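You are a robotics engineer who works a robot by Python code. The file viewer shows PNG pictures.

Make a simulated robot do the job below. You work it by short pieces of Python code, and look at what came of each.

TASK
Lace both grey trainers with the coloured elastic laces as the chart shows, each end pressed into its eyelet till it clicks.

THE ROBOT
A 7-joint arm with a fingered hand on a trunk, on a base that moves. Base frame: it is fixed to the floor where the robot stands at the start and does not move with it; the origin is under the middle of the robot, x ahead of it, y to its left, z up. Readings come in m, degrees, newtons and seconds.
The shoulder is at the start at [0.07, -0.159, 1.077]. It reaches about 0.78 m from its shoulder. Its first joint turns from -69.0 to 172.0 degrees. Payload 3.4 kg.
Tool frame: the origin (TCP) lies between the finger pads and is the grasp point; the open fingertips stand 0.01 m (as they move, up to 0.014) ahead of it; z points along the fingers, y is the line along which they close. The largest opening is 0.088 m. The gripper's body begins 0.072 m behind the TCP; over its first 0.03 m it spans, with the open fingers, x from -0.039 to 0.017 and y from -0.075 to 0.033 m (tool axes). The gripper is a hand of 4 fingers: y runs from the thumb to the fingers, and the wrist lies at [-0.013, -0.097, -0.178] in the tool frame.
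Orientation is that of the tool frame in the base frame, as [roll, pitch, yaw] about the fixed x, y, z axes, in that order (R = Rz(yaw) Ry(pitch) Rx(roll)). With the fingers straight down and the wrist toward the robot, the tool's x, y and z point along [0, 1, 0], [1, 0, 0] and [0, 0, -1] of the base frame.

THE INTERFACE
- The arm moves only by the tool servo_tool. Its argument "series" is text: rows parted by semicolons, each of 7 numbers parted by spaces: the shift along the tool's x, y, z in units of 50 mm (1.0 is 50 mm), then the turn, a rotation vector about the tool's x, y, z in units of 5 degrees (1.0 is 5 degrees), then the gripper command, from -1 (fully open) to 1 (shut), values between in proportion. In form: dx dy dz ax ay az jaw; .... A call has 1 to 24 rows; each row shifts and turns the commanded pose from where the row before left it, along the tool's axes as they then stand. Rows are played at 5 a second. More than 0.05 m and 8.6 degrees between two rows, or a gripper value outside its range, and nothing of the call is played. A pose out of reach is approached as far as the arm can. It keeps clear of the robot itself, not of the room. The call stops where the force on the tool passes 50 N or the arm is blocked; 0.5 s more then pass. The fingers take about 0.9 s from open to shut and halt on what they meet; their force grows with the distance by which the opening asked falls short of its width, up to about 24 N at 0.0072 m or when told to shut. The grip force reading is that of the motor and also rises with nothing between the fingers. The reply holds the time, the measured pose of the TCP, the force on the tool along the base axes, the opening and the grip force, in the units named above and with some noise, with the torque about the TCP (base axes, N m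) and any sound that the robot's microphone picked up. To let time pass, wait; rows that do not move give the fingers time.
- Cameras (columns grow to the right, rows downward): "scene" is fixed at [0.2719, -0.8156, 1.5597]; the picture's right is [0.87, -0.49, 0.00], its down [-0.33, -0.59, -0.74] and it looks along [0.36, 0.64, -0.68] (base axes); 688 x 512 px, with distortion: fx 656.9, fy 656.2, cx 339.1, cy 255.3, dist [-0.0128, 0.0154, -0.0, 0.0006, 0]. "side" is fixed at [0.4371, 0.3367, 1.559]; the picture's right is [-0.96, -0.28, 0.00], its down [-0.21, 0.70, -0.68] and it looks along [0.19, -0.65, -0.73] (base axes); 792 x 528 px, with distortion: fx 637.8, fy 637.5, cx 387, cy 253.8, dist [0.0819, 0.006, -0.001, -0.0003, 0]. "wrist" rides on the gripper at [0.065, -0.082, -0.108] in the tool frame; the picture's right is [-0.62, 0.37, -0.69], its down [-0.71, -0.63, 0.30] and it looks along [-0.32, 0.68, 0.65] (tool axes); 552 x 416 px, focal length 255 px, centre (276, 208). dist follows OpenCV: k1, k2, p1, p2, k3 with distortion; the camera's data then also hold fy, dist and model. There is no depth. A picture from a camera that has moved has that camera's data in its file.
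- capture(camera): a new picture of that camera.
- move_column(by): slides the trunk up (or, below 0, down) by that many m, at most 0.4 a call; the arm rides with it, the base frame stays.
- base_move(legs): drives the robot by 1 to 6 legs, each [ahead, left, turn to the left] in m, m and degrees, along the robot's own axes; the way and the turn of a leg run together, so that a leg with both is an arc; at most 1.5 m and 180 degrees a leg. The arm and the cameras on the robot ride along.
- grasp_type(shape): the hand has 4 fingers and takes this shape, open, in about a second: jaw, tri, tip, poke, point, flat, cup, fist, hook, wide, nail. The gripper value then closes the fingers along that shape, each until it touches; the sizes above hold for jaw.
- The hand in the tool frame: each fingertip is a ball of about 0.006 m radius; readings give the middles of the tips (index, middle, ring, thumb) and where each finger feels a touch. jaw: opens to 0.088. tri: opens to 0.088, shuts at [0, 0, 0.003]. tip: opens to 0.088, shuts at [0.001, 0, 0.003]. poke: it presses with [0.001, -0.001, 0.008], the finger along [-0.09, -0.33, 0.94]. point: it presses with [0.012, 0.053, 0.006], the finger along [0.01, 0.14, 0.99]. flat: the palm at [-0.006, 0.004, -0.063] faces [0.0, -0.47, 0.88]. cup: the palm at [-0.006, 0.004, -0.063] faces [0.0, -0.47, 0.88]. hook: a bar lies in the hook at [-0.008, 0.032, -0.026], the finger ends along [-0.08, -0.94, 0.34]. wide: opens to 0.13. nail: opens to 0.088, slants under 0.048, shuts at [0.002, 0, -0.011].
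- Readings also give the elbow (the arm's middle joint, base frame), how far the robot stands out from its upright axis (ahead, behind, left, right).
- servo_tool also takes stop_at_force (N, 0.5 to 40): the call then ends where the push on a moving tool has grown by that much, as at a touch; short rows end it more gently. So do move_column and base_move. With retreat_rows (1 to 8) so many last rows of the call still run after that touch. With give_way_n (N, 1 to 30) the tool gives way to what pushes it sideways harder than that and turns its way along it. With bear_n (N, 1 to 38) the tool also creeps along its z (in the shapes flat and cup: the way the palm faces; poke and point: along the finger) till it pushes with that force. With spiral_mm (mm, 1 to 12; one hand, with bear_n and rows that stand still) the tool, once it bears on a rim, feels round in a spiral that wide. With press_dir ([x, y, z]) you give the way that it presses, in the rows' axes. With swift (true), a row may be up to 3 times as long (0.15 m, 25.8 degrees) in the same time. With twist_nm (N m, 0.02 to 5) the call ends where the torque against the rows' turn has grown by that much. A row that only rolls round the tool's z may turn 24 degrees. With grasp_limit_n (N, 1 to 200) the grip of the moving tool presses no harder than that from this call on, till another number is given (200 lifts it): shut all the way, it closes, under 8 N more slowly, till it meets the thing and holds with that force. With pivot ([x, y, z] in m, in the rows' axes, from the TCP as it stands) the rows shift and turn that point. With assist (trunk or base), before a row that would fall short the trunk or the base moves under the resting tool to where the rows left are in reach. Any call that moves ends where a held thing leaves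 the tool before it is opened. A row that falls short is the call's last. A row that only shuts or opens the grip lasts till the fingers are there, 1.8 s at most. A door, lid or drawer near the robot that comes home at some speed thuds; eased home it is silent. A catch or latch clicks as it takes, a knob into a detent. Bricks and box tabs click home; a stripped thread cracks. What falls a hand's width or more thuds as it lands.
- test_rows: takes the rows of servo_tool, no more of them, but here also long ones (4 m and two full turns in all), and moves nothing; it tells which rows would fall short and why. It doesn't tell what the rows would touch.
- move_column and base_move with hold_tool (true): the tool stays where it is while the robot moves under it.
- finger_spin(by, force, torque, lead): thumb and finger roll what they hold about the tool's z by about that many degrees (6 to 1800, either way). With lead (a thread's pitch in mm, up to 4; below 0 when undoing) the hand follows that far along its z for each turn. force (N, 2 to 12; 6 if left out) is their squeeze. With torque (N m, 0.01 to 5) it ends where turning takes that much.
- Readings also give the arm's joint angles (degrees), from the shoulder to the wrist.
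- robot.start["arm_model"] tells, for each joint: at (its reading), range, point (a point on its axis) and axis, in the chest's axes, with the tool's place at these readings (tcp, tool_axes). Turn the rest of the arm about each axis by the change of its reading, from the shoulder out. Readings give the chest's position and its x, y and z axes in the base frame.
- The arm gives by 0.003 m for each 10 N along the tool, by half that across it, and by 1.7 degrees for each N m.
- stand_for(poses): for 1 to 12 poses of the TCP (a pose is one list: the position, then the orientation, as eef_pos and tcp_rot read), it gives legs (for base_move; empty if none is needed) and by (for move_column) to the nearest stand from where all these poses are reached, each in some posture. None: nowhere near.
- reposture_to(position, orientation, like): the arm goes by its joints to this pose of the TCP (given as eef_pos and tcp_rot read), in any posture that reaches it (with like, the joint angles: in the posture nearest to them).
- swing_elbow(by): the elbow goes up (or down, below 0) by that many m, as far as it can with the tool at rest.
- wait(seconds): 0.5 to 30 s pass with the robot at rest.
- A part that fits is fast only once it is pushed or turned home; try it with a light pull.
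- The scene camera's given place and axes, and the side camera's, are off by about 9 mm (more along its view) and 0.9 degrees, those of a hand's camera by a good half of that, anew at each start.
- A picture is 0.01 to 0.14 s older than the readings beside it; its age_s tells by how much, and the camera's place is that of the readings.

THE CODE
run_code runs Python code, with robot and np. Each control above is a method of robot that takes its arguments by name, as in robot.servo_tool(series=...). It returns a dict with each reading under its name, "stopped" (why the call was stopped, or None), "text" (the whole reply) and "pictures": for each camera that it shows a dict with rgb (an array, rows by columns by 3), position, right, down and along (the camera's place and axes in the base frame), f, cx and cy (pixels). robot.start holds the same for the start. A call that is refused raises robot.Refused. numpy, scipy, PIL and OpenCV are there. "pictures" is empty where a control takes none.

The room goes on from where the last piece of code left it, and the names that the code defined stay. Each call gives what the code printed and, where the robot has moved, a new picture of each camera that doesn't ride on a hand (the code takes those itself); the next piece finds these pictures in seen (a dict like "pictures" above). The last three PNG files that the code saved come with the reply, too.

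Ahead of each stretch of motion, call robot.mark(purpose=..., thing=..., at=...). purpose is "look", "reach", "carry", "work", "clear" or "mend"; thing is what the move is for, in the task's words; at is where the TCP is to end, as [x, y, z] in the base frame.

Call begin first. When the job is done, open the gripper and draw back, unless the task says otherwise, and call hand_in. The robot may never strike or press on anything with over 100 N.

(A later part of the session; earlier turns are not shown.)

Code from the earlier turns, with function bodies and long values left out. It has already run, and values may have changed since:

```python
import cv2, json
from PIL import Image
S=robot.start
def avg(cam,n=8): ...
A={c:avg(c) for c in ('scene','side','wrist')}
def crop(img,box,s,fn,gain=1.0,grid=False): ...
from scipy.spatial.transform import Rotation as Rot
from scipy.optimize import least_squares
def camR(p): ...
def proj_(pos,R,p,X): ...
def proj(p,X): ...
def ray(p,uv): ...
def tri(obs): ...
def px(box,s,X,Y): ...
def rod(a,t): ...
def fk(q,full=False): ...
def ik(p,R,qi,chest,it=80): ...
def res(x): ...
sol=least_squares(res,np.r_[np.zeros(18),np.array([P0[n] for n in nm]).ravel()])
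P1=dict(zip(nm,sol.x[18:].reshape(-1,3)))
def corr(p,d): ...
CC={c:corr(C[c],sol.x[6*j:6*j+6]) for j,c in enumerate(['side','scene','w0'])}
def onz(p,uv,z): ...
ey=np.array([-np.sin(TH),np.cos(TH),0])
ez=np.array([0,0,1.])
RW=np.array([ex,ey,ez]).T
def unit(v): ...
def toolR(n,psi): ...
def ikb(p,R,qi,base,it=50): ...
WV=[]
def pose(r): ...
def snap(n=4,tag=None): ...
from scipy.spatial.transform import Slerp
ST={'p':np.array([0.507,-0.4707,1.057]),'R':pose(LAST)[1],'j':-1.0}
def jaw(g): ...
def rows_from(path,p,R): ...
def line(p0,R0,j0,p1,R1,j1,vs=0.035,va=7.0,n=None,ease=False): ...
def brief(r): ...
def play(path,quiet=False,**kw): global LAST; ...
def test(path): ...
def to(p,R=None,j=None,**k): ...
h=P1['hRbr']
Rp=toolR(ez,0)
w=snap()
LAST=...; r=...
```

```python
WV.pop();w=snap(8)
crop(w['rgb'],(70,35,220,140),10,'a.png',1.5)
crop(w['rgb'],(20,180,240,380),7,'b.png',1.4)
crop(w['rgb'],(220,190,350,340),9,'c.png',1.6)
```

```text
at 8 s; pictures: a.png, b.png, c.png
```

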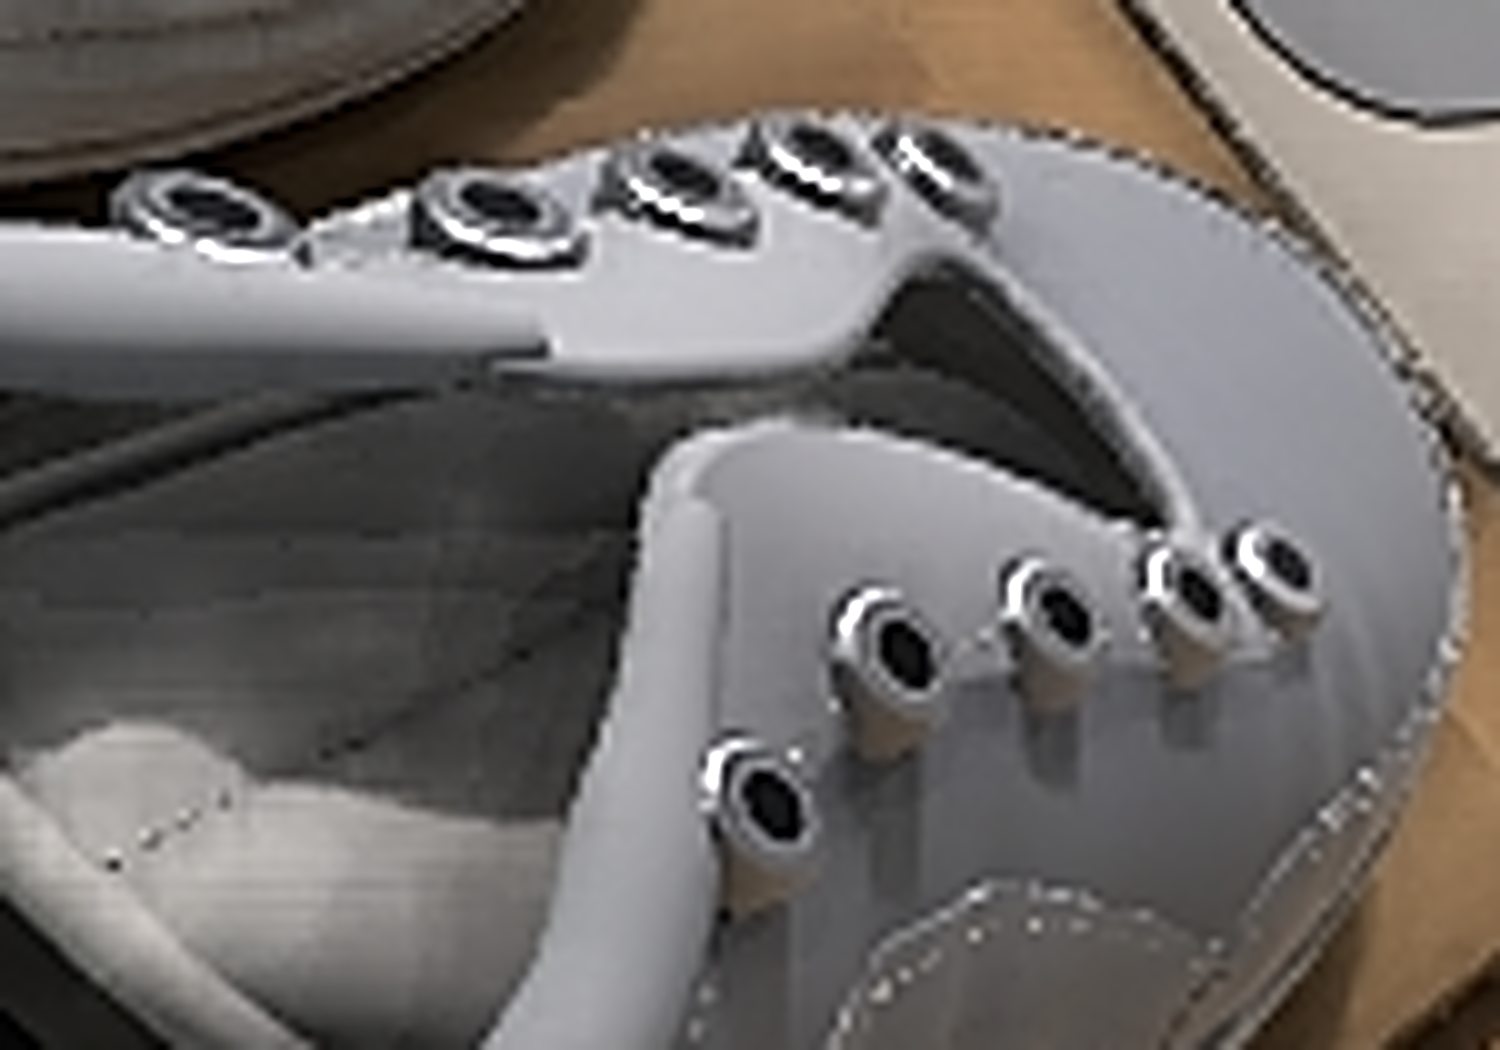

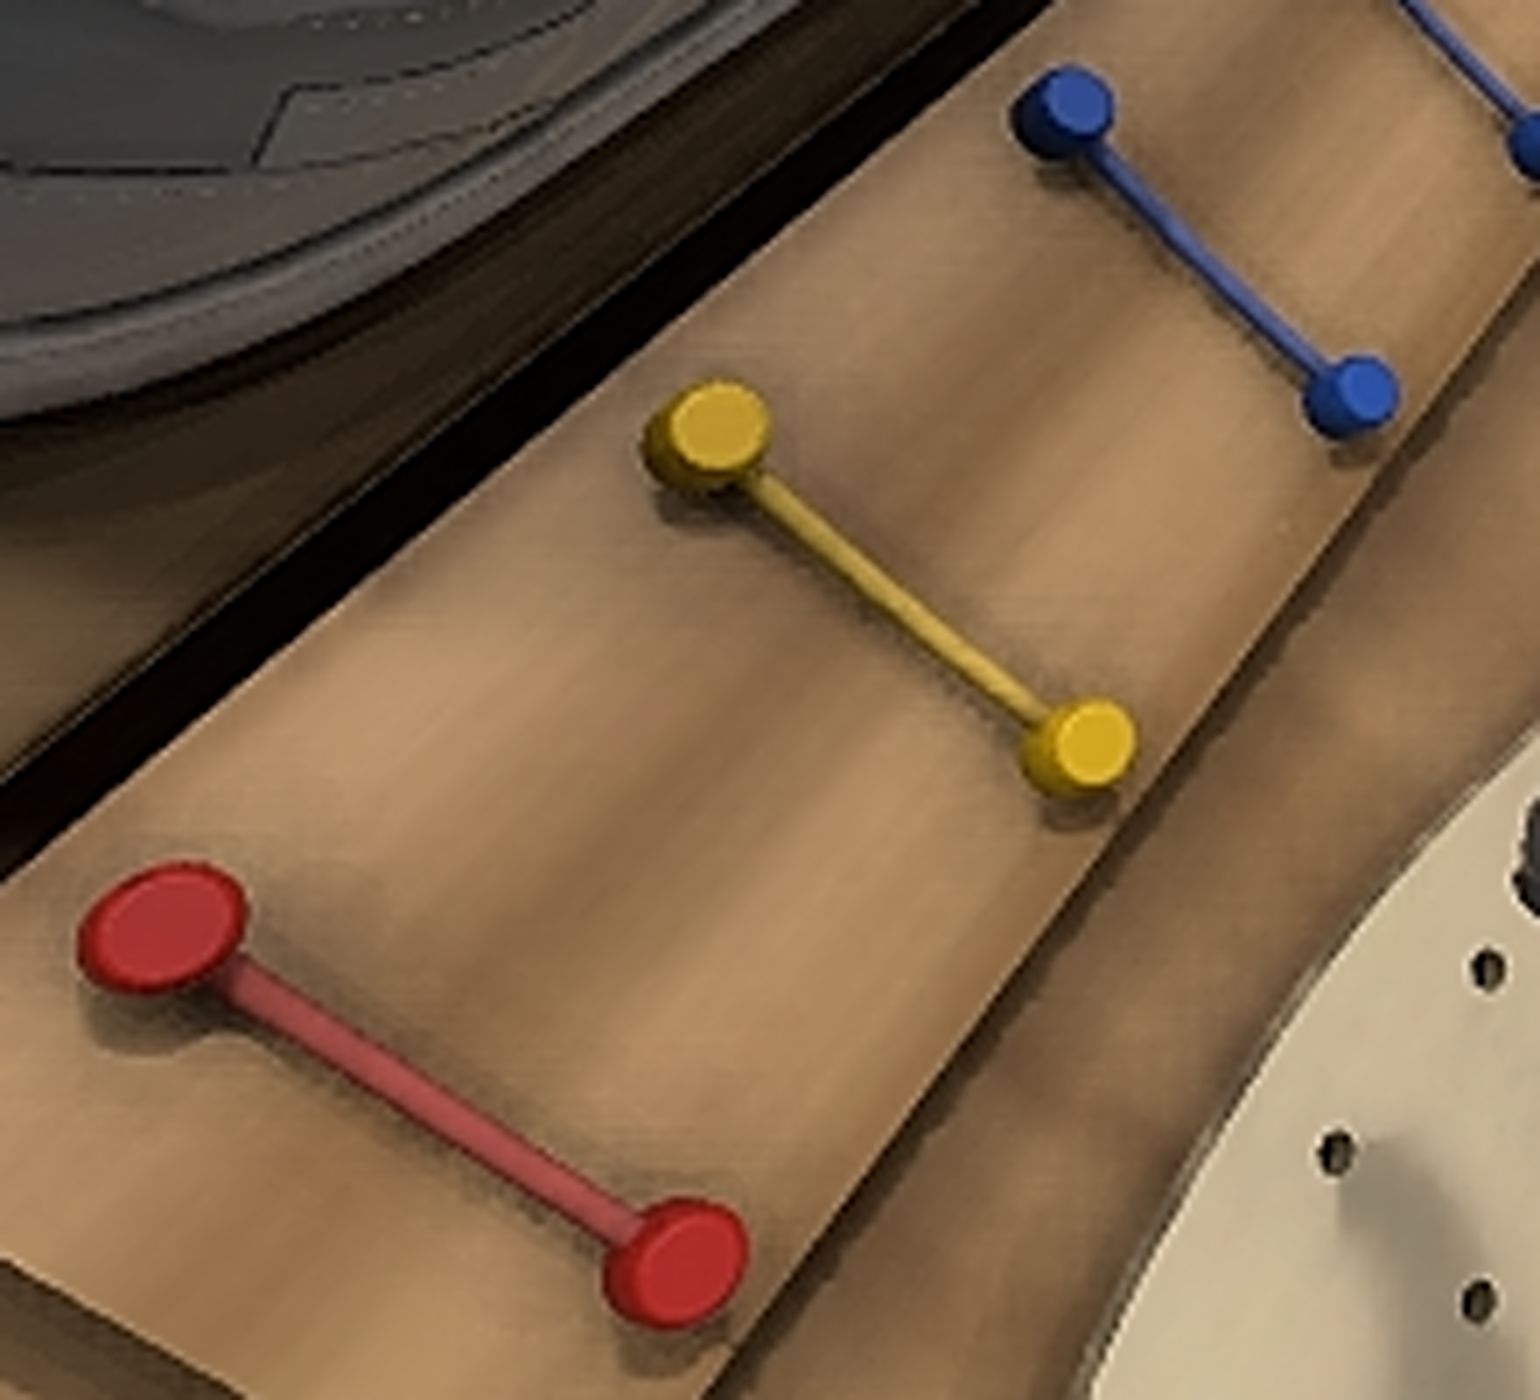

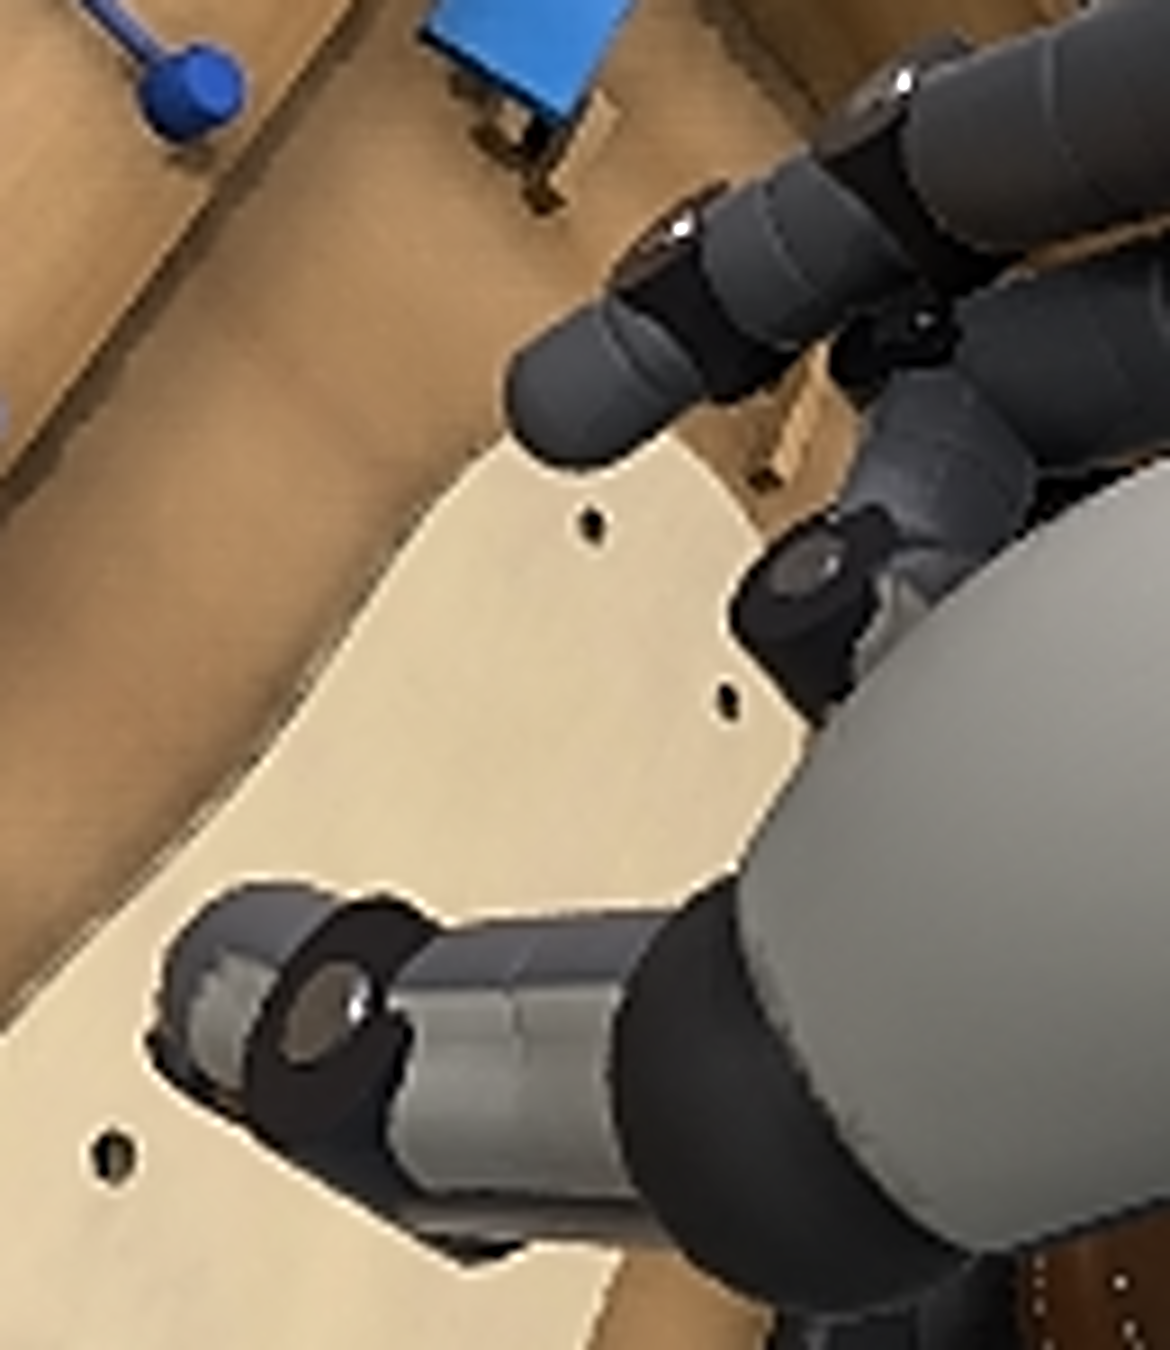

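```python
from scipy import ndimage as ndi
def up(img,c,rad,s=6):
    x0=int(round(c[0]))-rad;y0=int(round(c[1]))-rad
    H,W=img.shape[:2]
    if x0<0 or y0<0 or x0+2*rad>W or y0+2*rad>H:
        img=np.pad(img,((rad*2,rad*2),(rad*2,rad*2),(0,0)),mode='edge');
        if x0+2*rad<0 or y0+2*rad<0 or x0>W or y0>H: return None,x0,y0
        sub=img[y0+2*rad:y0+4*rad,x0+2*rad:x0+4*rad]
    else: sub=img[y0:y0+2*rad,x0:x0+2*rad]
    return cv2.resize(sub.astype(np.float32),None,fx=s,fy=s,interpolation=cv2.INTER_CUBIC),x0,y0
def det_eye(p,uv,dist,search=3.0):
    s=8;rp=p['f']*0.0026/dist;rad=int(rp*2.2+search+2)
    im,x0,y0=up(p['rgb'],uv,rad,s)
    if im is None: return None
    g=im.mean(2);gs=ndi.gaussian_filter(g,max(rp*s*0.35,2))
    yy,xx=np.mgrid[:g.shape[0],:g.shape[1]];U=x0+(xx+.5)/s;V=y0+(yy+.5)/s
    m=np.hypot(U-uv[0],V-uv[1])<search
    i=np.argmin(np.where(m,gs,1e9));iy,ix=np.unravel_index(i,g.shape)
    lo=gs[iy,ix]; rr=np.hypot(U-U[iy,ix],V-V[iy,ix]);hi=np.median(g[(rr>rp*1.1)&(rr<rp*1.6)])
    lab,_=ndi.label(g<lo+0.42*(hi-lo))
    if lab[iy,ix]==0: return None
    mk=lab==lab[iy,ix]
    c=np.array([U[mk].mean(),V[mk].mean()]);Cv=np.cov(np.array([U[mk],V[mk]]));ev=2*np.sqrt(np.linalg.eigvalsh(Cv))
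    fill=mk.sum()/s/s/(np.pi*ev[0]*ev[1])
    return dict(c=c,cov=Cv,ax=ev,rp=rp,fill=fill,lo=lo,hi=hi)
def colmask(im,col):
    R,G,B=[im[...,i] for i in range(3)];sm=R+G+B+12
    if col=='r': return (R-np.maximum(G,B))/sm>0.25
    if col=='b': return (B-R)/sm>0.09
    if col=='y': return ((G-B)/sm>0.24)&((R-G)/sm<0.2)
def det_head(p,uv,dist,col):
    s=6;rp=p['f']*0.006/dist;rad=int(rp*2.5+4)
    im,x0,y0=up(p['rgb'],uv,rad,s)
    if im is None: return None
    mk=ndi.binary_fill_holes(colmask(im,col));k=int(rp*s*0.65)
    mk=cv2.morphologyEx(mk.astype(np.uint8),cv2.MORPH_OPEN,cv2.getStructuringElement(cv2.MORPH_ELLIPSE,(2*k+1,2*k+1)))>0
    lab,n=ndi.label(mk)
    if n==0: return None
    cs=[np.array([x0+(c[1]+.5)/s,y0+(c[0]+.5)/s]) for c in ndi.center_of_mass(mk,lab,range(1,n+1))]
    i=int(np.argmin([np.linalg.norm(c-uv) for c in cs]))
    yy,xx=np.nonzero(lab==i+1);Cv=np.cov(np.array([xx,yy])/s)
    return dict(c=cs[i],ax=2*np.sqrt(np.linalg.eigvalsh(Cv)),rp=rp,cov=Cv)
COL={'R':dict(zip('abcde','rybbr')),'L':dict(zip('abcde','rbryb'))}
for k in 'abcd':
    P1['hL'+k+'r']=P1['hL'+k+'l']-0.0605*ey
w0=dict(A['wrist']);w0['tcp'],w0['R']=pose(S);w0['tag']='start'
VIEWS=[A['side'],A['scene'],w0]+WV
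def scan(p,names,search=3.0,verbose=True):
    out={}
    for n in names:
        X=PP[n];c=(X-p['position'])@camR(p)
        if c[2]<0.03: continue
        uv=proj(p,X)[0];H,W=p['rgb'].shape[:2]
        if not(6<uv[0]<W-6 and 6<uv[1]<H-6): continue
        d=det_head(p,uv,c[2],COL[n[1]][n[2]]) if n[0]=='h' else det_eye(p,uv,c[2],search)
        if d is None: continue
        d['pred']=uv;out[n]=d
        if verbose: print(n,np.round(d['c'],1),np.round(d['c']-uv,1),np.round(d['ax']/d['rp'],2),round(d.get('fill',0),2))
    return out
PP=dict(P1)
def tool_cam(p): return p['R'].T@(p['position']-p['tcp']),p['R'].T@camR(p)
for p in VIEWS[2:]: print(tool_cam(p))
d0=sol.x[12:18]
for i,p in enumerate(VIEWS):
    print('view',i)
    q=CC['side'] if i==0 else CC['scene'] if i==1 else corr(p,d0)
    p['det']=scan(q,sorted(PP),search=1.5 if i<3 else 3)
```

```text
(array([ 0.0642, -0.083 , -0.1106]), array([[-0.6204, -0.7137, -0.3251],
       [ 0.3666, -0.6303,  0.6843],
       [-0.6934,  0.3054,  0.6527]]))
(array([ 0.0639, -0.0836, -0.1082]), array([[-0.6227, -0.7123, -0.3238],
       [ 0.3666, -0.6312,  0.6835],
       [-0.6912,  0.3069,  0.6542]]))
(array([ 0.0646, -0.0827, -0.1086]), array([[-0.6185, -0.7148, -0.3264],
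       [ 0.3672, -0.6302,  0.6841],
       [-0.6947,  0.3033,  0.6522]]))
view 0
Ll1 [269.8 304.7] [-0.3 -0.3] [0.72 0.95] 0.99
Ll2 [281.4 307.1] [-0.4 -0.2] [0.73 0.89] 1.0
Ll3 [295.  308.7] [-0.2 -0.3] [0.78 0.96] 0.99
Ll4 [309.4 311.3] [-0.2 -0.1] [0.82 0.98] 1.0
Ll5 [320.8 319.4] [-0.3 -0.4] [0.81 0.92] 1.0
Lr1 [287.6 282.2] [-0.2 -0.6] [0.6  0.92] 0.99
Lr2 [299.5 283.9] [ 0.1 -0.3] [0.51 0.88] 0.99
Lr3 [311.4 287.2] [ 0.1 -0.1] [0.6  0.87] 0.99
Lr4 [324.5 291. ] [ 0.1 -0.3] [0.61 0.74] 0.99
Lr5 [339.2 293.7] [ 0. -0.] [0.44 0.98] 0.99
Rl1 [318.2 243.9] [-0.3 -0.6] [0.61 0.99] 0.99
Rl2 [329.6 245.3] [-0.3 -0.2] [0.65 0.87] 0.99
Rl3 [342.5 246.2] [-0.1 -0.1] [0.72 0.9 ] 0.99
Rl4 [356.3 247.9] [-0.1 -0.1] [0.8  0.92] 1.0
Rl5 [367.4 254. ] [ 0.  -0.3] [0.77 0.93] 1.0
Rr1 [333.6 224.8] [ 0.1 -0.7] [0.59 1.02] 0.99
Rr2 [344.7 225.8] [ 0.  -0.4] [0.59 1.07] 0.98
Rr3 [356.2 228.2] [ 0.1 -0.2] [0.53 0.83] 0.98
Rr4 [369.  230.5] [ 0.3 -0.3] [0.49 1.03] 0.97
Rr5 [383.6 232.5] [0.8 0. ] [0.57 1.8 ] 0.94
hLal [363.1 463.3] [ 0.1 -0. ] [1.08 1.32] 0
hLar [385.8 421.5] [ 0.1 -0.2] [1.   1.22] 0
hLbl [315.6 440.4] [ 0.1 -0.4] [1.03 1.25] 0
hLbr [339.9 400.9] [-0.  -0.4] [1.   1.23] 0
hLcl [270.6 419.2] [0.1 0.1] [1.09 1.27] 0
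hLcr [296.5 381.4] [ 0.  -0.1] [1.01 1.24] 0
hLdl [227.7 399.3] [0.6 0.4] [1.03 1.14] 0
hLdr [255.1 363.3] [0.7 0.2] [0.91 1.1 ] 0
hLel [186.2 379.5] [-0.2 -0.1] [1.08 1.19] 0
hLer [214.6 345.3] [-0.1 -0.1] [1.03 1.22] 0
hRal [470.9 267. ] [0.3 0.1] [0.88 1.24] 0
hRar [484.2 241.8] [-0.1 -0.1] [1.05 1.22] 0
hRbr [446.3 229.2] [0.2 0.1] [0.87 1.03] 0
hRcr [409.3 217.1] [-0.2 -0.2] [0.98 1.19] 0
hRdr [374.  205.4] [-0.2 -0. ] [0.96 1.2 ] 0
hRel [322.5 215.6] [0.3 0.1] [1.06 1.25] 0
hRer [340.2 194.3] [0.  0.2] [0.97 1.18] 0
view 1
Ll1 [390.  218.5] [-0.  -0.4] [0.57 0.98] 0.99
Ll2 [379.  218.4] [ 0.1 -0.4] [0.53 1.15] 0.98
Ll3 [367.2 219.4] [-0.3 -0.3] [0.64 0.97] 0.91
Ll4 [353.8 220.4] [-1. -0.] [0.7  1.45] 0.89
Ll5 [341.8 220.6] [ 0.1 -0.8] [0.6  2.67] 0.77
Lr1 [401.5 235.4] [ 0.4 -0.4] [0.61 1.08] 0.99
Lr2 [389.9 235.2] [ 0.1 -0.1] [0.7  0.81] 0.99
Lr3 [377.4 234.9] [0.  0.1] [0.73 0.77] 1.0
Lr4 [363.7 235.1] [-0. -0.] [0.72 0.77] 1.0
Lr5 [352.4 239.6] [0.1 0.1] [0.71 0.8 ] 1.0
Rl1 [424.2 266. ] [ 0.7 -3.5] [1.85 4.74] 0.83
Rl2 [411.7 265.5] [-0.  -3.9] [2.41 4.73] 0.88
Rl3 [399.7 267.6] [ 0.  -3.4] [2.39 4.71] 0.88
Rl4 [385.9 268.9] [-0.4 -3.9] [1.86 4.64] 0.91
Rl5 [371.5 271.1] [-0.7 -2.5] [1.07 4.8 ] 0.81
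Rr1 [437.  288.9] [ 0.1 -0.5] [0.58 0.88] 1.0
Rr2 [425.1 289.4] [ 0.2 -0. ] [0.68 0.85] 0.99
Rr3 [411.4 289.5] [0.1 0. ] [0.69 0.82] 1.0
Rr4 [397.  290.2] [0.2 0.4] [0.74 0.84] 1.0
Rr5 [385.  296.1] [-0.   0.1] [0.72 0.87] 1.0
hLal [253.7 229.2] [ 0.2 -0.3] [0.77 0.85] 0
hLbl [289.9 220. ] [ 0.1 -0.7] [0.85 1.08] 0
hLcl [325.3 212.1] [ 0.  -0.4] [0.77 0.88] 0
hLel [393.2 195.5] [ 0.1 -0.9] [0.82 1.03] 0
hLer [406.8 215.3] [-0.2 -0.6] [0.83 0.96] 0
hRal [317.4 383.8] [0.  0.2] [0.85 0.92] 0
hRar [332.3 419.9] [-0.   0.4] [0.87 1.1 ] 0
hRcl [406.  356.9] [-0.1 -0.1] [0.84 1.2 ] 0
hRcr [424.4 390.2] [ 0.  -0.2] [0.92 1.15] 0
hRdl [447.9 344.1] [ 0.1 -0.2] [0.87 1.15] 0
hRdr [468.  376.2] [ 0.1 -0.3] [0.93 1.09] 0
hRel [488.6 332.5] [-0.1  0.4] [0.88 1.04] 0
hRer [510.1 363.5] [-0.   0.3] [0.94 1.09] 0
view 2
Rl1 [202.9  15. ] [0.8 1.4] [1.05 2.35] 0.66
Rl2 [196.6   9.3] [ 0.4 -0.4] [0.4  1.57] 0.93
Rl3 [189.9   6.8] [ 0.2 -0.2] [0.42 1.24] 0.9
Rr1 [217.4  37. ] [ 0.6 -0.4] [0.5  1.17] 0.99
Rr2 [212.1  34.6] [0.5 0.1] [0.5  1.22] 0.97
Rr3 [205.   31.1] [0.5 0.3] [0.51 1.33] 0.98
Rr4 [196.8  27.4] [0.6 0.5] [0.53 1.34] 0.98
Rr5 [189.7  30.1] [0.4 0.3] [0.53 1.31] 0.99
hRal [126.9 105.3] [-0.3  0.2] [1.16 1.18] 0
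hRar [153.7 142.5] [-0.3  0.1] [1.13 1.19] 0
hRcl [193.7  90.9] [ 0.2 -0. ] [1.   1.11] 0
hRcr [213.  120.7] [-0.1 -0.2] [1.04 1.12] 0
hRdl [217.5  85.7] [ 0.1 -0.2] [0.96 1.13] 0
hRdr [234.5 113.1] [-0.1 -0.2] [1.   1.09] 0
hRel [236.9  81.8] [-0.2  0.2] [1.01 1.18] 0
hRer [252.3 106.8] [-0.1 -0. ] [1.07 1.18] 0
view 3
Rl1 [152.2  61.5] [-0.2  0.5] [0.47 1.18] 0.97
Rl2 [141.   58.9] [-0.7  0.5] [0.49 1.24] 0.97
Rl3 [127.5  54.4] [-2.2 -3.4] [0.69 4.06] 0.78
Rl4 [121.5  56.6] [ 6.9 -0.5] [1.1  1.93] 0.73
Rl5 [93.8 54.9] [-0.5  1.2] [0.49 1.41] 0.95
Rr1 [173.2  95.3] [0.4 4.7] [3.44 5.67] 0.72
Rr2 [162.9  90.8] [-0.6  1. ] [0.69 1.27] 0.99
Rr3 [150.4  89.2] [-0.8  0.9] [0.7  1.19] 1.0
Rr4 [135.8  88.2] [-0.5  1.3] [0.75 1.26] 0.98
Rr5 [123.1  95. ] [-0.7  1.1] [0.73 1.21] 0.99
hRal [ 27.6 208.4] [-0.7 -0.5] [1.1  1.33] 0
hRar [ 69.4 255.5] [-1.4 -0.8] [1.06 1.32] 0
hRcl [141.1 161.9] [-1.1  0.4] [1.09 1.14] 0
hRcr [168.  197.9] [-1.4 -0.1] [1.01 1.17] 0
hRdl [177.5 146.8] [-1.   0.3] [1.04 1.09] 0
hRdr [200.2 179.2] [-1.3 -0. ] [1.   1.14] 0
hRel [205.9 135.1] [-1.2  0.5] [1.05 1.19] 0
hRer [225.5 164.5] [-1.3  0.3] [1.04 1.2 ] 0
view 4
Rl1 [164.9  50.7] [-1.9  2. ] [0.48 1.41] 0.98
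Rl2 [152.2  50. ] [-2.6  2.3] [0.59 1.23] 0.97
Rl3 [138.5  52.8] [-2.9  2.9] [0.62 1.25] 0.96
Rl4 [120.2  55.7] [-3.   2.9] [0.6  1.19] 0.93
Rl5 [99.1 51. ] [ 4.8 -1. ] [1.42 2.63] 0.62
Rr1 [198.8  91.5] [-1.8  2. ] [0.59 1.14] 0.99
Rr2 [190.   94.5] [-2.1  2.8] [0.6  1.11] 1.0
Rr3 [176.7  96.6] [-2.5  3.1] [0.63 1.13] 0.99
Rr4 [160.6 100.5] [-2.2  4. ] [0.71 1.14] 1.0
Rr5 [147.4 115.6] [-2.8  3.7] [0.69 1.11] 1.0
hRal [ 43.5 313.1] [-3.1  1.5] [1.02 1.39] 0
hRar [116.5 360.5] [-4.   1.3] [1.13 1.36] 0
hRbl [122.5 242.9] [-1.5  2.6] [0.85 0.94] 0
hRbr [173.9 287.2] [-3.6  2.2] [1.03 1.23] 0
hRcl [172.4 196.1] [-2.5  2.1] [1.03 1.16] 0
hRcr [213.1 236.6] [-2.8  1.5] [0.99 1.25] 0
hRdl [208.5 163.5] [-2.3  1.7] [1.01 1.14] 0
hRdr [241.4 200.1] [-2.4  1.3] [1.   1.22] 0
hRel [235.  139.2] [-2.3  1.8] [1.05 1.21] 0
hRer [262.9 172.8] [-2.1  1.4] [1.05 1.26] 0
at 8 s; pictures: none, as the robot has not moved
```

```python
im=w['rgb']
print(np.round(im[242,108:135:2]))
print(np.round(A['side']['rgb'][393:405,227]))
print(np.round(A['scene']['rgb'][398:409,379]))
```

```text
[[ 94.  76.  57.]
 [ 89.  72.  53.]
 [ 49.  33.   5.]
 [ 62.  45.   0.]
 [116.  92.  24.]
 [134. 106.  31.]
 [134. 106.  32.]
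 [136. 108.  34.]
 [135. 107.  33.]
 [135. 107.  32.]
 [118.  94.  26.]
 [ 87.  68.  38.]
 [ 86.  67.  49.]
 [ 93.  73.  54.]]
[[162. 130.  57.]
 [179. 145.  49.]
 [179. 145.  36.]
 [180. 146.  33.]
 [180. 146.  34.]
 [182. 147.  37.]
 [178. 144.  38.]
 [152. 119.  21.]
 [134. 103.  12.]
 [128. 100.  16.]
 [116.  90.  18.]
 [100.  74.  20.]]
[[149. 122.  81.]
 [177. 148.  85.]
 [189. 159.  80.]
 [190. 159.  75.]
 [190. 159.  74.]
 [192. 161.  78.]
 [186. 156.  78.]
 [136. 109.  40.]
 [ 84.  61.   4.]
 [ 69.  49.   3.]
 [ 63.  46.   8.]]
at 8 s; pictures: none, as the robot has not moved
```

```python
def colmask(im,col):
    R,G,B=[im[...,i] for i in range(3)];sm=R+G+B+12
    if col=='r': return (R-np.maximum(G,B))/sm>0.25
    if col=='b': return (B-R)/sm>0.09
    if col=='y': return (G-1.75*B>8)&(G>0.55*R)
def good(n,d,view):
    a=d['ax']/d['rp']
    if n[0]=='h': return 0.8<a[0]<1.3 and 0.95<a[1]<1.5
    return d['fill']>0.945 and a[1]<1.5 and a[0]>0.38
CAMT=np.array([0.0645,-0.0828,-0.1085]);u_,s_,v_=np.linalg.svd(np.mean([tool_cam(p)[1] for p in VIEWS[2:]],0));CAMR=u_@v_
HE=np.zeros(6);FIX=np.array(sol.x[:12]).reshape(2,6);MODE='cam'
def nominal(p,mode):
    if mode=='cam': return np.array(p['position']),camR(p)
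    return p['tcp']+p['R']@CAMT,p['R']@CAMR
def mk(p,pos,R):
    q=dict(p);q['position']=pos;q['right'],q['down'],q['along']=R.T;return q
def wcam(p,he=None,d=None,mode=None):
    he=HE if he is None else he
    pos,R=nominal(p,mode or MODE);pos=pos+R@he[:3];R=R@Rot.from_rotvec(he[3:]).as_matrix()
    if d is not None:
        Q=Rot.from_rotvec(d[3:]).as_matrix();pos=p['tcp']+Q@(pos-p['tcp'])+d[:3];R=Q@R
    return pos,R
def bundle(mode,sp=0.0005,sa=0.1,tips=True,verbose=True):
    obs=[{n:d['c'] for n,d in p['det'].items() if good(n,d,i)} for i,p in enumerate(VIEWS)]
    nm=sorted(PP);nw=len(VIEWS)-2
    idx=[[nm.index(n) for n in o] for o in obs];UV=[np.array(list(o.values())).reshape(-1,2) for o in obs]
    X0=np.array([PP[n] for n in nm])
    def res(x,split=False):
        r=[];X=x[18+6*nw:].reshape(-1,3);he=x[12:18];rv=[]
        for j,p in enumerate(VIEWS):
            if j<2:
                d=x[6*j:6*j+6];pos=p['position']+d[:3];R=Rot.from_rotvec(d[3:]).as_matrix()@camR(p)
                r+= [d[:3]/0.006,d[3:]/np.radians(.55)]
            else:
                d=x[18+6*(j-2):24+6*(j-2)];pos,R=wcam(p,he,d,mode);k=4 if j==2 else 1
                r+=[d[:3]/sp/k,d[3:]/np.radians(sa)/k]
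            if len(idx[j]):
                e=(proj_(pos,R,p,X[idx[j]])-UV[j]);r.append(e.ravel()/0.25);rv.append(np.sqrt((e**2).mean()))
            if tips and 'tips' in p:
                pos,R=wcam(p,he,None,mode)
                for t,uv in p['tips']: r.append((proj_(pos,R,p,p['tcp']+p['R']@np.array(t))[0]-uv)/0.8)
        r+=[he[:3]/0.004,he[3:]/np.radians(.35),(X-X0).ravel()/0.01]
        return rv if split else np.concatenate(r)
    s=least_squares(res,np.r_[FIX.ravel(),HE,np.zeros(6*nw),X0.ravel()],loss='soft_l1',x_scale=0.001,max_nfev=25)
    x=s.x
    if verbose:
        print(mode,'cost',round(s.cost,1),'rms',np.round(res(x,True),2));print(' HE',x[12:15]*1000,np.degrees(x[15:18]))
        D=x[18:18+6*nw].reshape(-1,6);print(np.c_[D[:,:3]*1000,np.degrees(D[:,3:])].round(2))
    return dict(FIX=x[:12].reshape(2,6),HE=x[12:18],D=x[18:18+6*nw].reshape(-1,6),P=dict(zip(nm,x[18+6*nw:].reshape(-1,3))))
VIEWS[4]['tips']=[([-0.0005,0.026,0.0032],np.array([284.8,233.6]))]
for i,p in enumerate(VIEWS):
    q=CC['side'] if i==0 else CC['scene'] if i==1 else corr(p,d0)
    p['det']=scan(q,sorted(PP),search=1.5 if i<3 else 3,verbose=False)
for n in ['Ll5','Ll4','Ll3','Rl1','Rl2','Rl3','Rl4','Rl5']:
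    VIEWS[1]['det'].pop(n,None)
for n in ['hRdl','hRcl','hRbl']: VIEWS[0]['det'].pop(n,None)
for mode in ('cam','tcp'):
    B=bundle(mode,tips=False);print(B['P']['hRbr'],B['P']['Rr1'])
    pos,R=wcam(w,B['HE'],None,mode)
    print('tips',proj_(pos,R,w,w['tcp']+np.array([[-0.0005,0.026,0.0032],[0,-0.0278,0.0028]])@w['R'].T))
```

```text
cam cost 16.0 rms [0.07 0.09 0.08 0.07 0.08]
 HE [ 1.2423 -6.2969 -1.5578] [-0.0092 -0.1724 -0.8372]
[[ 0.86  0.67 -0.78 -0.11  0.18 -0.01]
 [-0.26 -0.28  0.01 -0.02  0.03  0.05]
 [ 0.28  0.21  0.08  0.01 -0.02 -0.03]]
[ 0.5607 -0.4043  0.8278] [ 0.7174 -0.3111  0.8829]
tips [[278.2018 235.3265]
 [239.6979 306.5599]]
tcp cost 18.2 rms [0.07 0.08 0.08 0.09 0.08]
 HE [ 1.2274 -6.3348 -1.53  ] [ 0.0169 -0.197  -0.8566]
[[ 0.95  0.29  0.56 -0.07  0.05 -0.01]
 [-0.66 -0.15 -0.15  0.05  0.09  0.01]
 [ 0.63  0.1   0.17 -0.07 -0.04  0.01]]
[ 0.5611 -0.404   0.8276] [ 0.7177 -0.3107  0.883 ]
tips [[278.8588 235.4136]
 [240.5163 306.6829]]
at 8 s; pictures: none, as the robot has not moved
```

```python
pos,R=nominal(w,'tcp');print(proj_(pos,R,w,w['tcp']+np.array([[-0.0005,0.026,0.0032],[0,-0.0278,0.0028]])@w['R'].T))
VIEWS[4]['tips']=[([-0.0005,0.026,0.0032],np.array([284.8,233.6])),([0,-0.0278,0.0028],np.array([249.8,300.3]))]
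for mode in ('cam','tcp'):
    B=bundle(mode,sp=0.0007);print(B['P']['hRbr'],B['P']['Rr1'],B['FIX'])
    pos,R=wcam(w,B['HE'],None,mode)
    print('tips',proj_(pos,R,w,w['tcp']+np.array([[-0.0005,0.026,0.0032],[0,-0.0278,0.0028]])@w['R'].T))
def circ(c,n,r,k=40):
    n=unit(n);a=unit(np.cross(n,[1,0.1,0.2]));b=np.cross(n,a);t=np.linspace(0,2*np.pi,k)
    return c+r*(np.outer(np.cos(t),a)+np.outer(np.sin(t),b))
def draw(im,p,box,s,X,col=(0,255,0),closed=False):
    uv=(proj(p,X)-np.array(box[:2]))*s-0.5
    cv2.polylines(im,[np.round(uv*8).astype(np.int32)],closed,col,1,cv2.LINE_AA,3)
def ball(im,p,box,s,c,r,col=(0,255,0)): draw(im,p,box,s,circ(c,c-p['position'],r),col)
box=(220,190,350,340);im=crop(w['rgb'],box,9,None,1.6);q=mk(w,pos,R)
for t in LAST['fingertips']: ball(im,q,box,9,w['tcp']+w['R']@np.array(t),0.006)
Image.fromarray(im).save('a.png')
box=(0,0,552,416);v=VIEWS[3];im=crop(v['rgb'],(190,180,380,380),7,None,1.6);q=mk(v,*wcam(v,B['HE'],None,'tcp'))
for t in [[-0.0004, 0.049, 0.0022], [0.0006, -0.0496, 0.0008]]: ball(im,q,(190,180),7,v['tcp']+v['R']@np.array(t),0.006)
Image.fromarray(im).save('b.png')
```

```text
[[280.2703 225.9581]
 [243.0837 296.0197]]
cam cost 22.1 rms [0.07 0.09 0.08 0.07 0.08]
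 HE [-3.3393 -4.2301 -3.8732] [-0.0103 -0.0629 -0.3646]
[[ 0.67  1.87 -1.58 -0.14  0.18 -0.02]
 [-0.12 -0.3   0.02 -0.02  0.01  0.05]
 [ 0.92 -0.28  0.5   0.01 -0.   -0.04]]
[ 0.5579 -0.4015  0.8257] [ 0.7152 -0.3093  0.8819] [[-0.0002 -0.0007 -0.0044 -0.0018 -0.0146 -0.0088]
 [-0.0111 -0.0013 -0.0027  0.0085  0.0066 -0.0201]]
tips [[284.7156 231.9223]
 [249.3045 301.3433]]
tcp cost 23.0 rms [0.07 0.08 0.08 0.08 0.08]
 HE [-3.0058 -4.1742 -3.9376] [ 0.0218 -0.0684 -0.4149]
[[ 1.02  1.36  0.13 -0.11  0.09 -0.01]
 [-0.34 -0.16 -0.19  0.05  0.04  0.  ]
 [ 1.62 -0.41  0.61 -0.08 -0.02  0.01]]
[ 0.5587 -0.4016  0.8258] [ 0.7158 -0.3092  0.8822] [[-0.0012 -0.0011 -0.0041 -0.0014 -0.0156 -0.0074]
 [-0.0106 -0.0015 -0.0024  0.0081  0.0057 -0.019 ]]
tips [[284.7508 231.8828]
 [249.3397 301.2356]]
at 8 s; pictures: a.png, b.png
```

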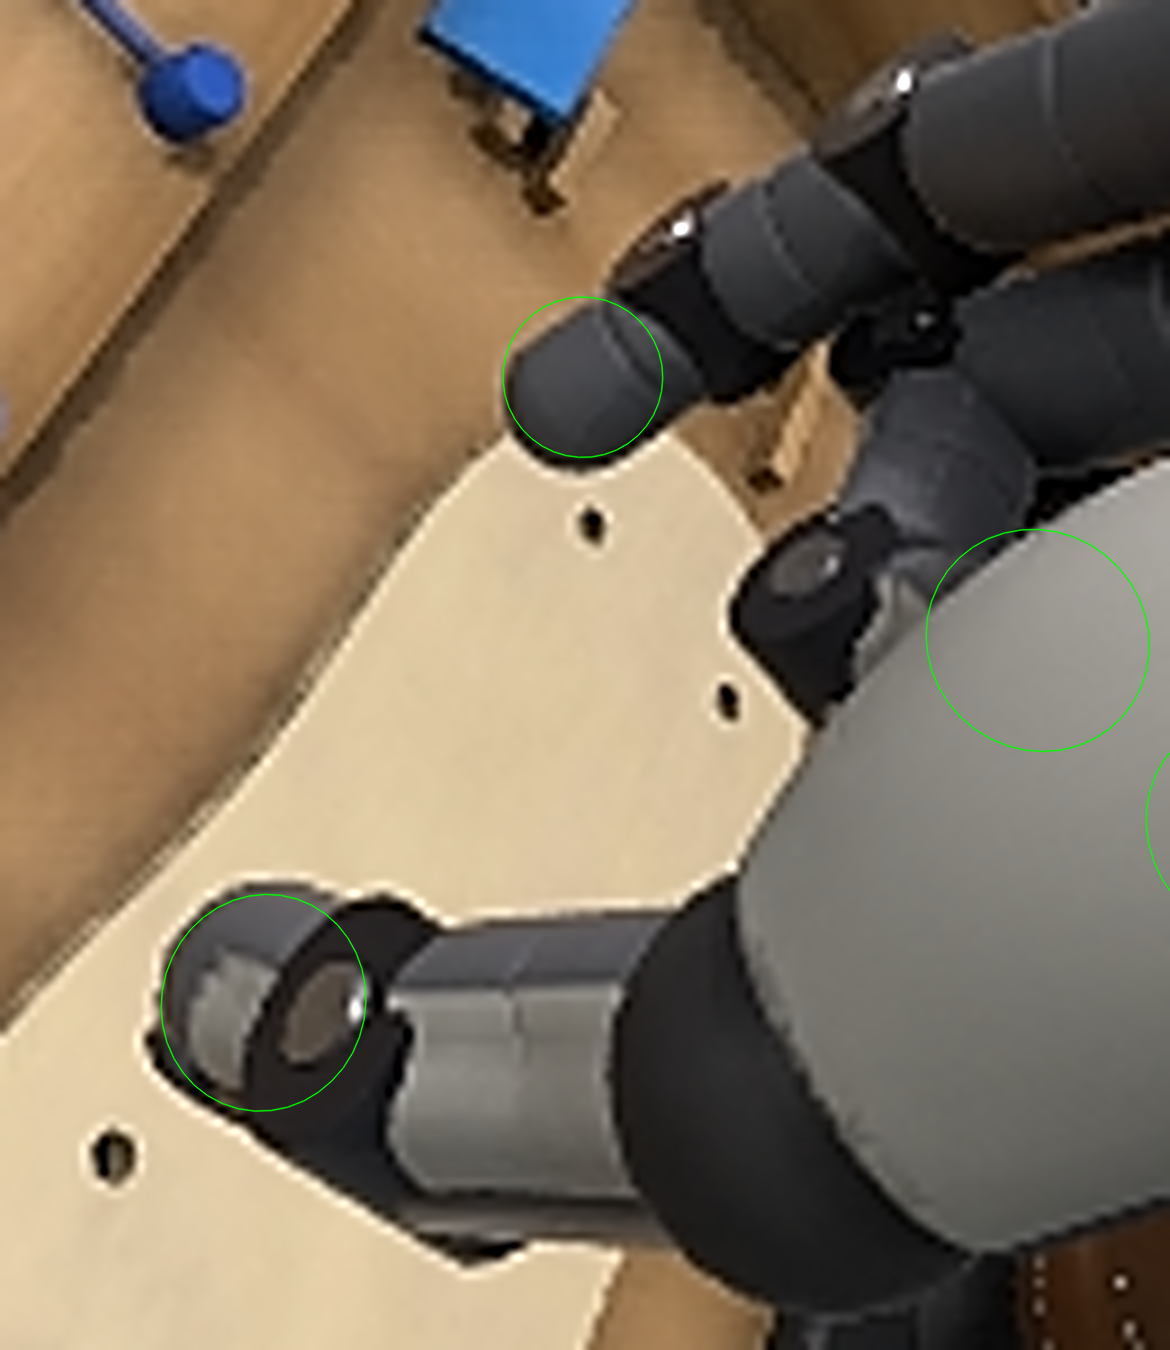

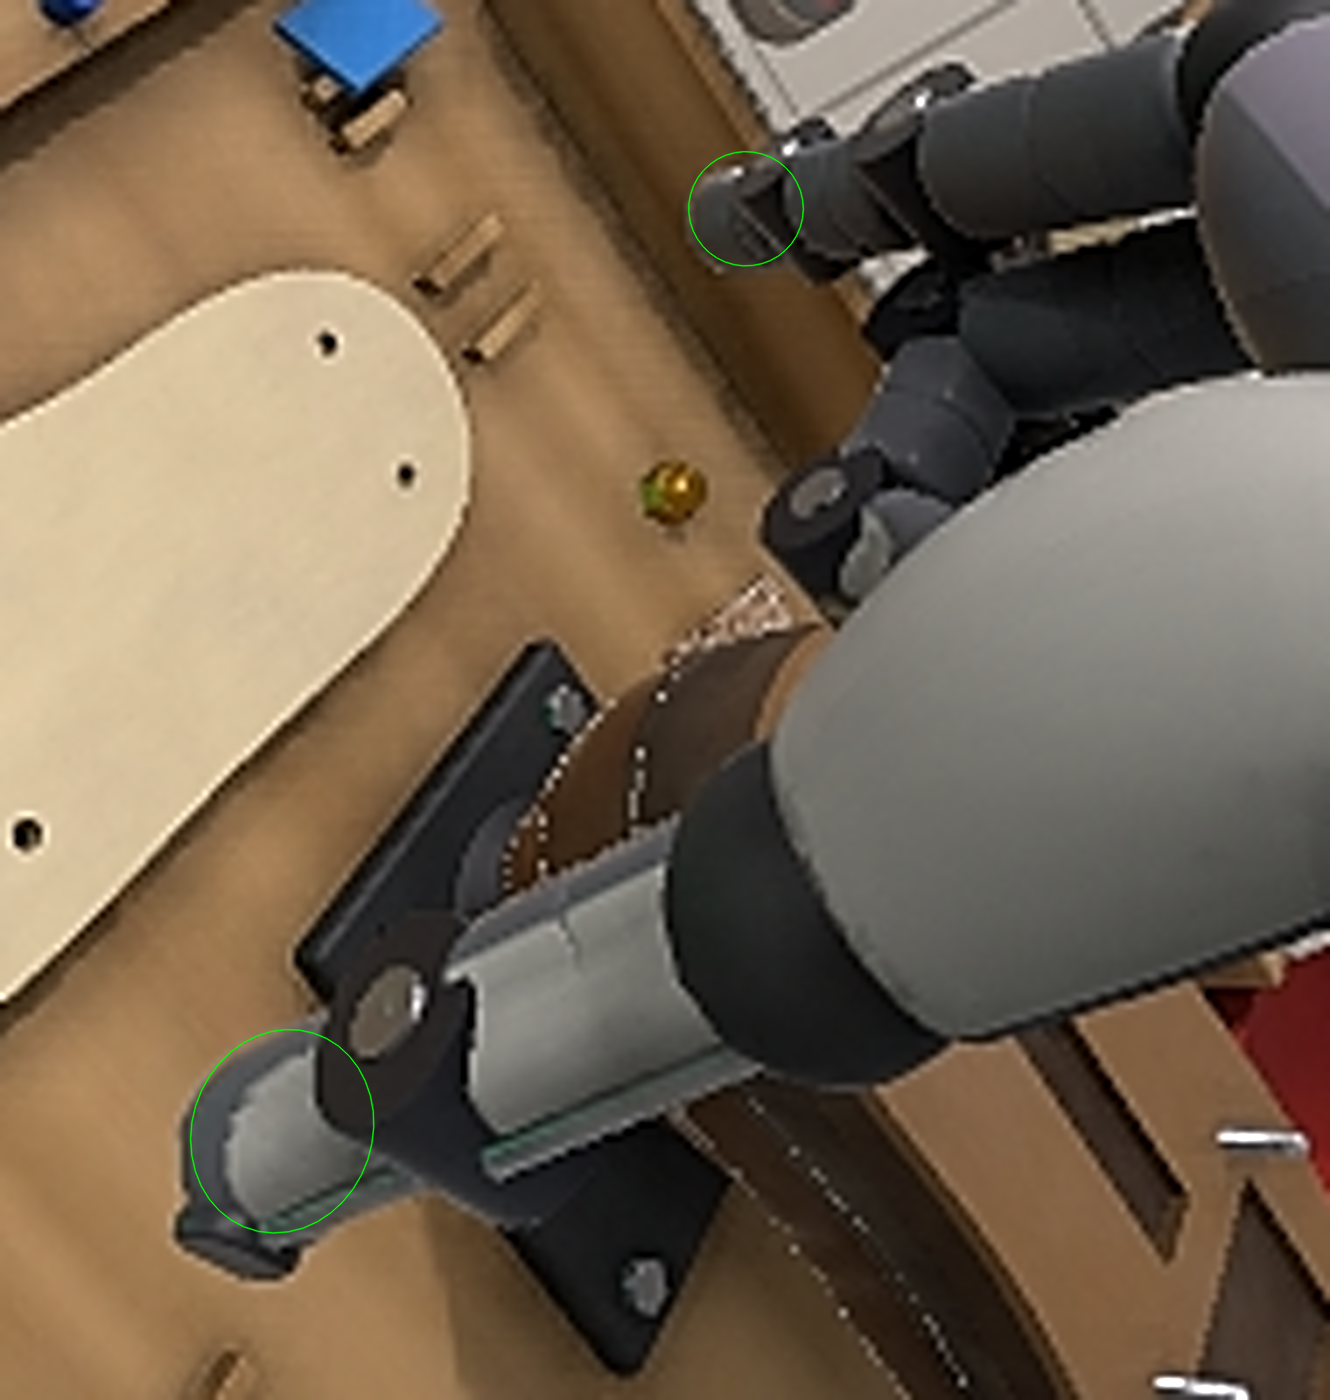

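```python
VIEWS[3]['tips']=[([-0.0004, 0.049, 0.0022],np.array([296.0,211.1])),([0.0006, -0.0496, 0.0008],np.array([230.4,341.1]))]
MODE='tcp'
def adopt(B):
    global HE,FIX,PP,CV
    HE=B['HE'];FIX=B['FIX'];PP=B['P']
    CV=[corr(VIEWS[0],FIX[0]),corr(VIEWS[1],FIX[1])]+[mk(p,*wcam(p,HE,d)) for p,d in zip(VIEWS[2:],B['D'])]
B=bundle('tcp',sp=0.0007);adopt(B)
for n in sorted(PP):
    if n[0]=='h':print(n,PP[n])
for n,t in {'hRcl':(1077,104),'hRcr':(1364,392),'hRbl':(719,428),'hRbr':(1093,743),'hRar':(685,1257),'hRal':(168,926)}.items():
    uv=px((20,180),7,*t);hs=np.linspace(0,0.01,101);e=np.linalg.norm(proj(CV[4],PP[n]+np.outer(hs,ez))-uv,axis=1);print(n,hs[e.argmin()],e.min())
print('board corner',tri([(CV[2],px((90,0),8,432,1256)),(CV[4],px((0,0),2.5,256,1015)),(CV[3],px((0,0),2.5,130,703))]))
def cyl(im,p,box,s,c,n,r,h,col=(0,255,0)):
    n=unit(n);draw(im,p,box,s,circ(c+n*h/2,n,r),col);draw(im,p,box,s,circ(c-n*h/2,n,r),(255,0,255))
box=(100,180,230,310);im=crop(w['rgb'],box,10,None,1.5)
for n in ['hRcl','hRcr','hRbl','hRbr']: cyl(im,CV[4],box,10,PP[n],ez,0.006,0.010)
Image.fromarray(im).save('a.png')
# eyelet axes from ellipse moments
def ell_cov(p,X,n,r):
    n=unit(n);a=unit(np.cross(n,[1,0.1,0.2]));b=np.cross(n,a)
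    u=proj(p,np.array([X,X+a*1e-4,X+b*1e-4]));J=(u[1:]-u[0]).T/1e-4
    return J@J.T*r*r/4
def sq(C):
    w_,v=np.linalg.eigh(C);return v@np.diag(np.sqrt(np.maximum(w_,1e-9)))@v.T
def nvec(f,o,sg): return RW@unit([np.tan(np.radians(f)),sg*np.tan(np.radians(o)),1])
def fit_axis(names,views,verbose=True):
    def res(x):
        r=[]
        for n in names:
            sg=1 if n[1]=='l' else -1
            for i in views:
                d=VIEWS[i]['det'].get(n)
                if d is None or not good(n,d,i): continue
                e=2*(sq(d['cov'])-sq(ell_cov(CV[i],PP[n],nvec(x[0],x[1],sg),x[2]/1000)))
                r+=list(np.array([e[0,0],e[1,1],1.4*e[0,1]])*(1 if i>1 else 0.3))
        return np.array(r+[(x[2]-2.5)*0.5])
    s=least_squares(res,[15,25,2.5],loss='soft_l1',f_scale=0.1)
    if verbose: print(names,np.round(s.x,2),'rms',round(float(np.sqrt(np.mean(s.fun**2))),3),len(s.fun)//3)
    return s.x
for i in range(1,6):
    for sd_ in 'lr': fit_axis(['R%s%d'%(sd_,i)],range(len(VIEWS)))
for i in range(1,6): fit_axis([s+t+str(i) for s in 'LR' for t in 'lr'],range(len(VIEWS)))
```

```text
tcp cost 23.6 rms [0.07 0.08 0.08 0.08 0.08]
 HE [-2.9346 -4.7091 -4.9718] [ 0.0215 -0.0462 -0.4542]
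[[ 0.99  1.23  0.11 -0.11  0.09 -0.01]
 [-0.29 -0.2  -0.22  0.05  0.04 -0.  ]
 [ 1.59 -0.51  0.47 -0.08 -0.02  0.  ]]
hLal [0.5687 0.0147 0.8246]
hLar [ 0.5578 -0.045   0.8244]
hLbl [0.6334 0.0035 0.8268]
hLbr [ 0.6229 -0.0568  0.8249]
hLcl [ 0.6986 -0.0093  0.8252]
hLcr [ 0.6877 -0.069   0.8251]
hLdl [ 0.7635 -0.0211  0.8258]
hLdr [ 0.7533 -0.0813  0.8253]
hLel [ 0.8279 -0.0324  0.8281]
hLer [ 0.8171 -0.0919  0.8275]
hRal [ 0.5045 -0.3299  0.8263]
hRar [ 0.4937 -0.3893  0.8258]
hRbl [ 0.5696 -0.3417  0.8258]
hRbr [ 0.5585 -0.4012  0.8265]
hRcl [ 0.6342 -0.3538  0.8274]
hRcr [ 0.6234 -0.4129  0.8268]
hRdl [ 0.6988 -0.3657  0.828 ]
hRdr [ 0.6883 -0.4249  0.8271]
hRel [ 0.7638 -0.3776  0.8274]
hRer [ 0.7531 -0.4371  0.8269]
hRcl 0.0035 0.03657179766202238
hRcr 0.0032 0.34885705327460925
hRbl 0.0049 0.012430858059529572
hRbr 0.004200000000000001 0.06637930835624509
hRar 0.0021000000000000003 1.1551682214798495
hRal 0.0056 0.4891039406866708
board corner (array([ 0.4672, -0.3979,  0.8219]), [0.10691734679613887, 0.52403358799762, 0.49386474373315764])
['Rl1'] [11.67  4.91  2.75] rms 0.139 3
['Rr1'] [3.38 2.99 2.56] rms 0.035 4
['Rl2'] [ 1.42 11.86  2.63] rms 0.071 3
['Rr2'] [5.41 9.98 2.59] rms 0.062 5
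['Rl3'] [-0.99 11.36  2.63] rms 0.044 2
['Rr3'] [ 6.22 13.54  2.58] rms 0.057 5
['Rl4'] [ 3.17 15.99  2.49] rms 0.01 1
['Rr4'] [ 4.41 18.96  2.61] rms 0.072 5
['Rl5'] [ 8.14 18.13  2.75] rms 0.065 2
['Rr5'] [ 9.03 18.84  2.55] rms 0.06 4
['Ll1', 'Lr1', 'Rl1', 'Rr1'] [6.39 3.63 2.62] rms 0.103 11
['Ll2', 'Lr2', 'Rl2', 'Rr2'] [ 3.41 10.67  2.59] rms 0.07 12
['Ll3', 'Lr3', 'Rl3', 'Rr3'] [ 3.34 12.35  2.58] rms 0.075 10
['Ll4', 'Lr4', 'Rl4', 'Rr4'] [ 4.08 18.67  2.59] rms 0.069 9
['Ll5', 'Lr5', 'Rl5', 'Rr5'] [ 9.47 17.44  2.58] rms 0.074 9
at 8 s; pictures: a.png
```

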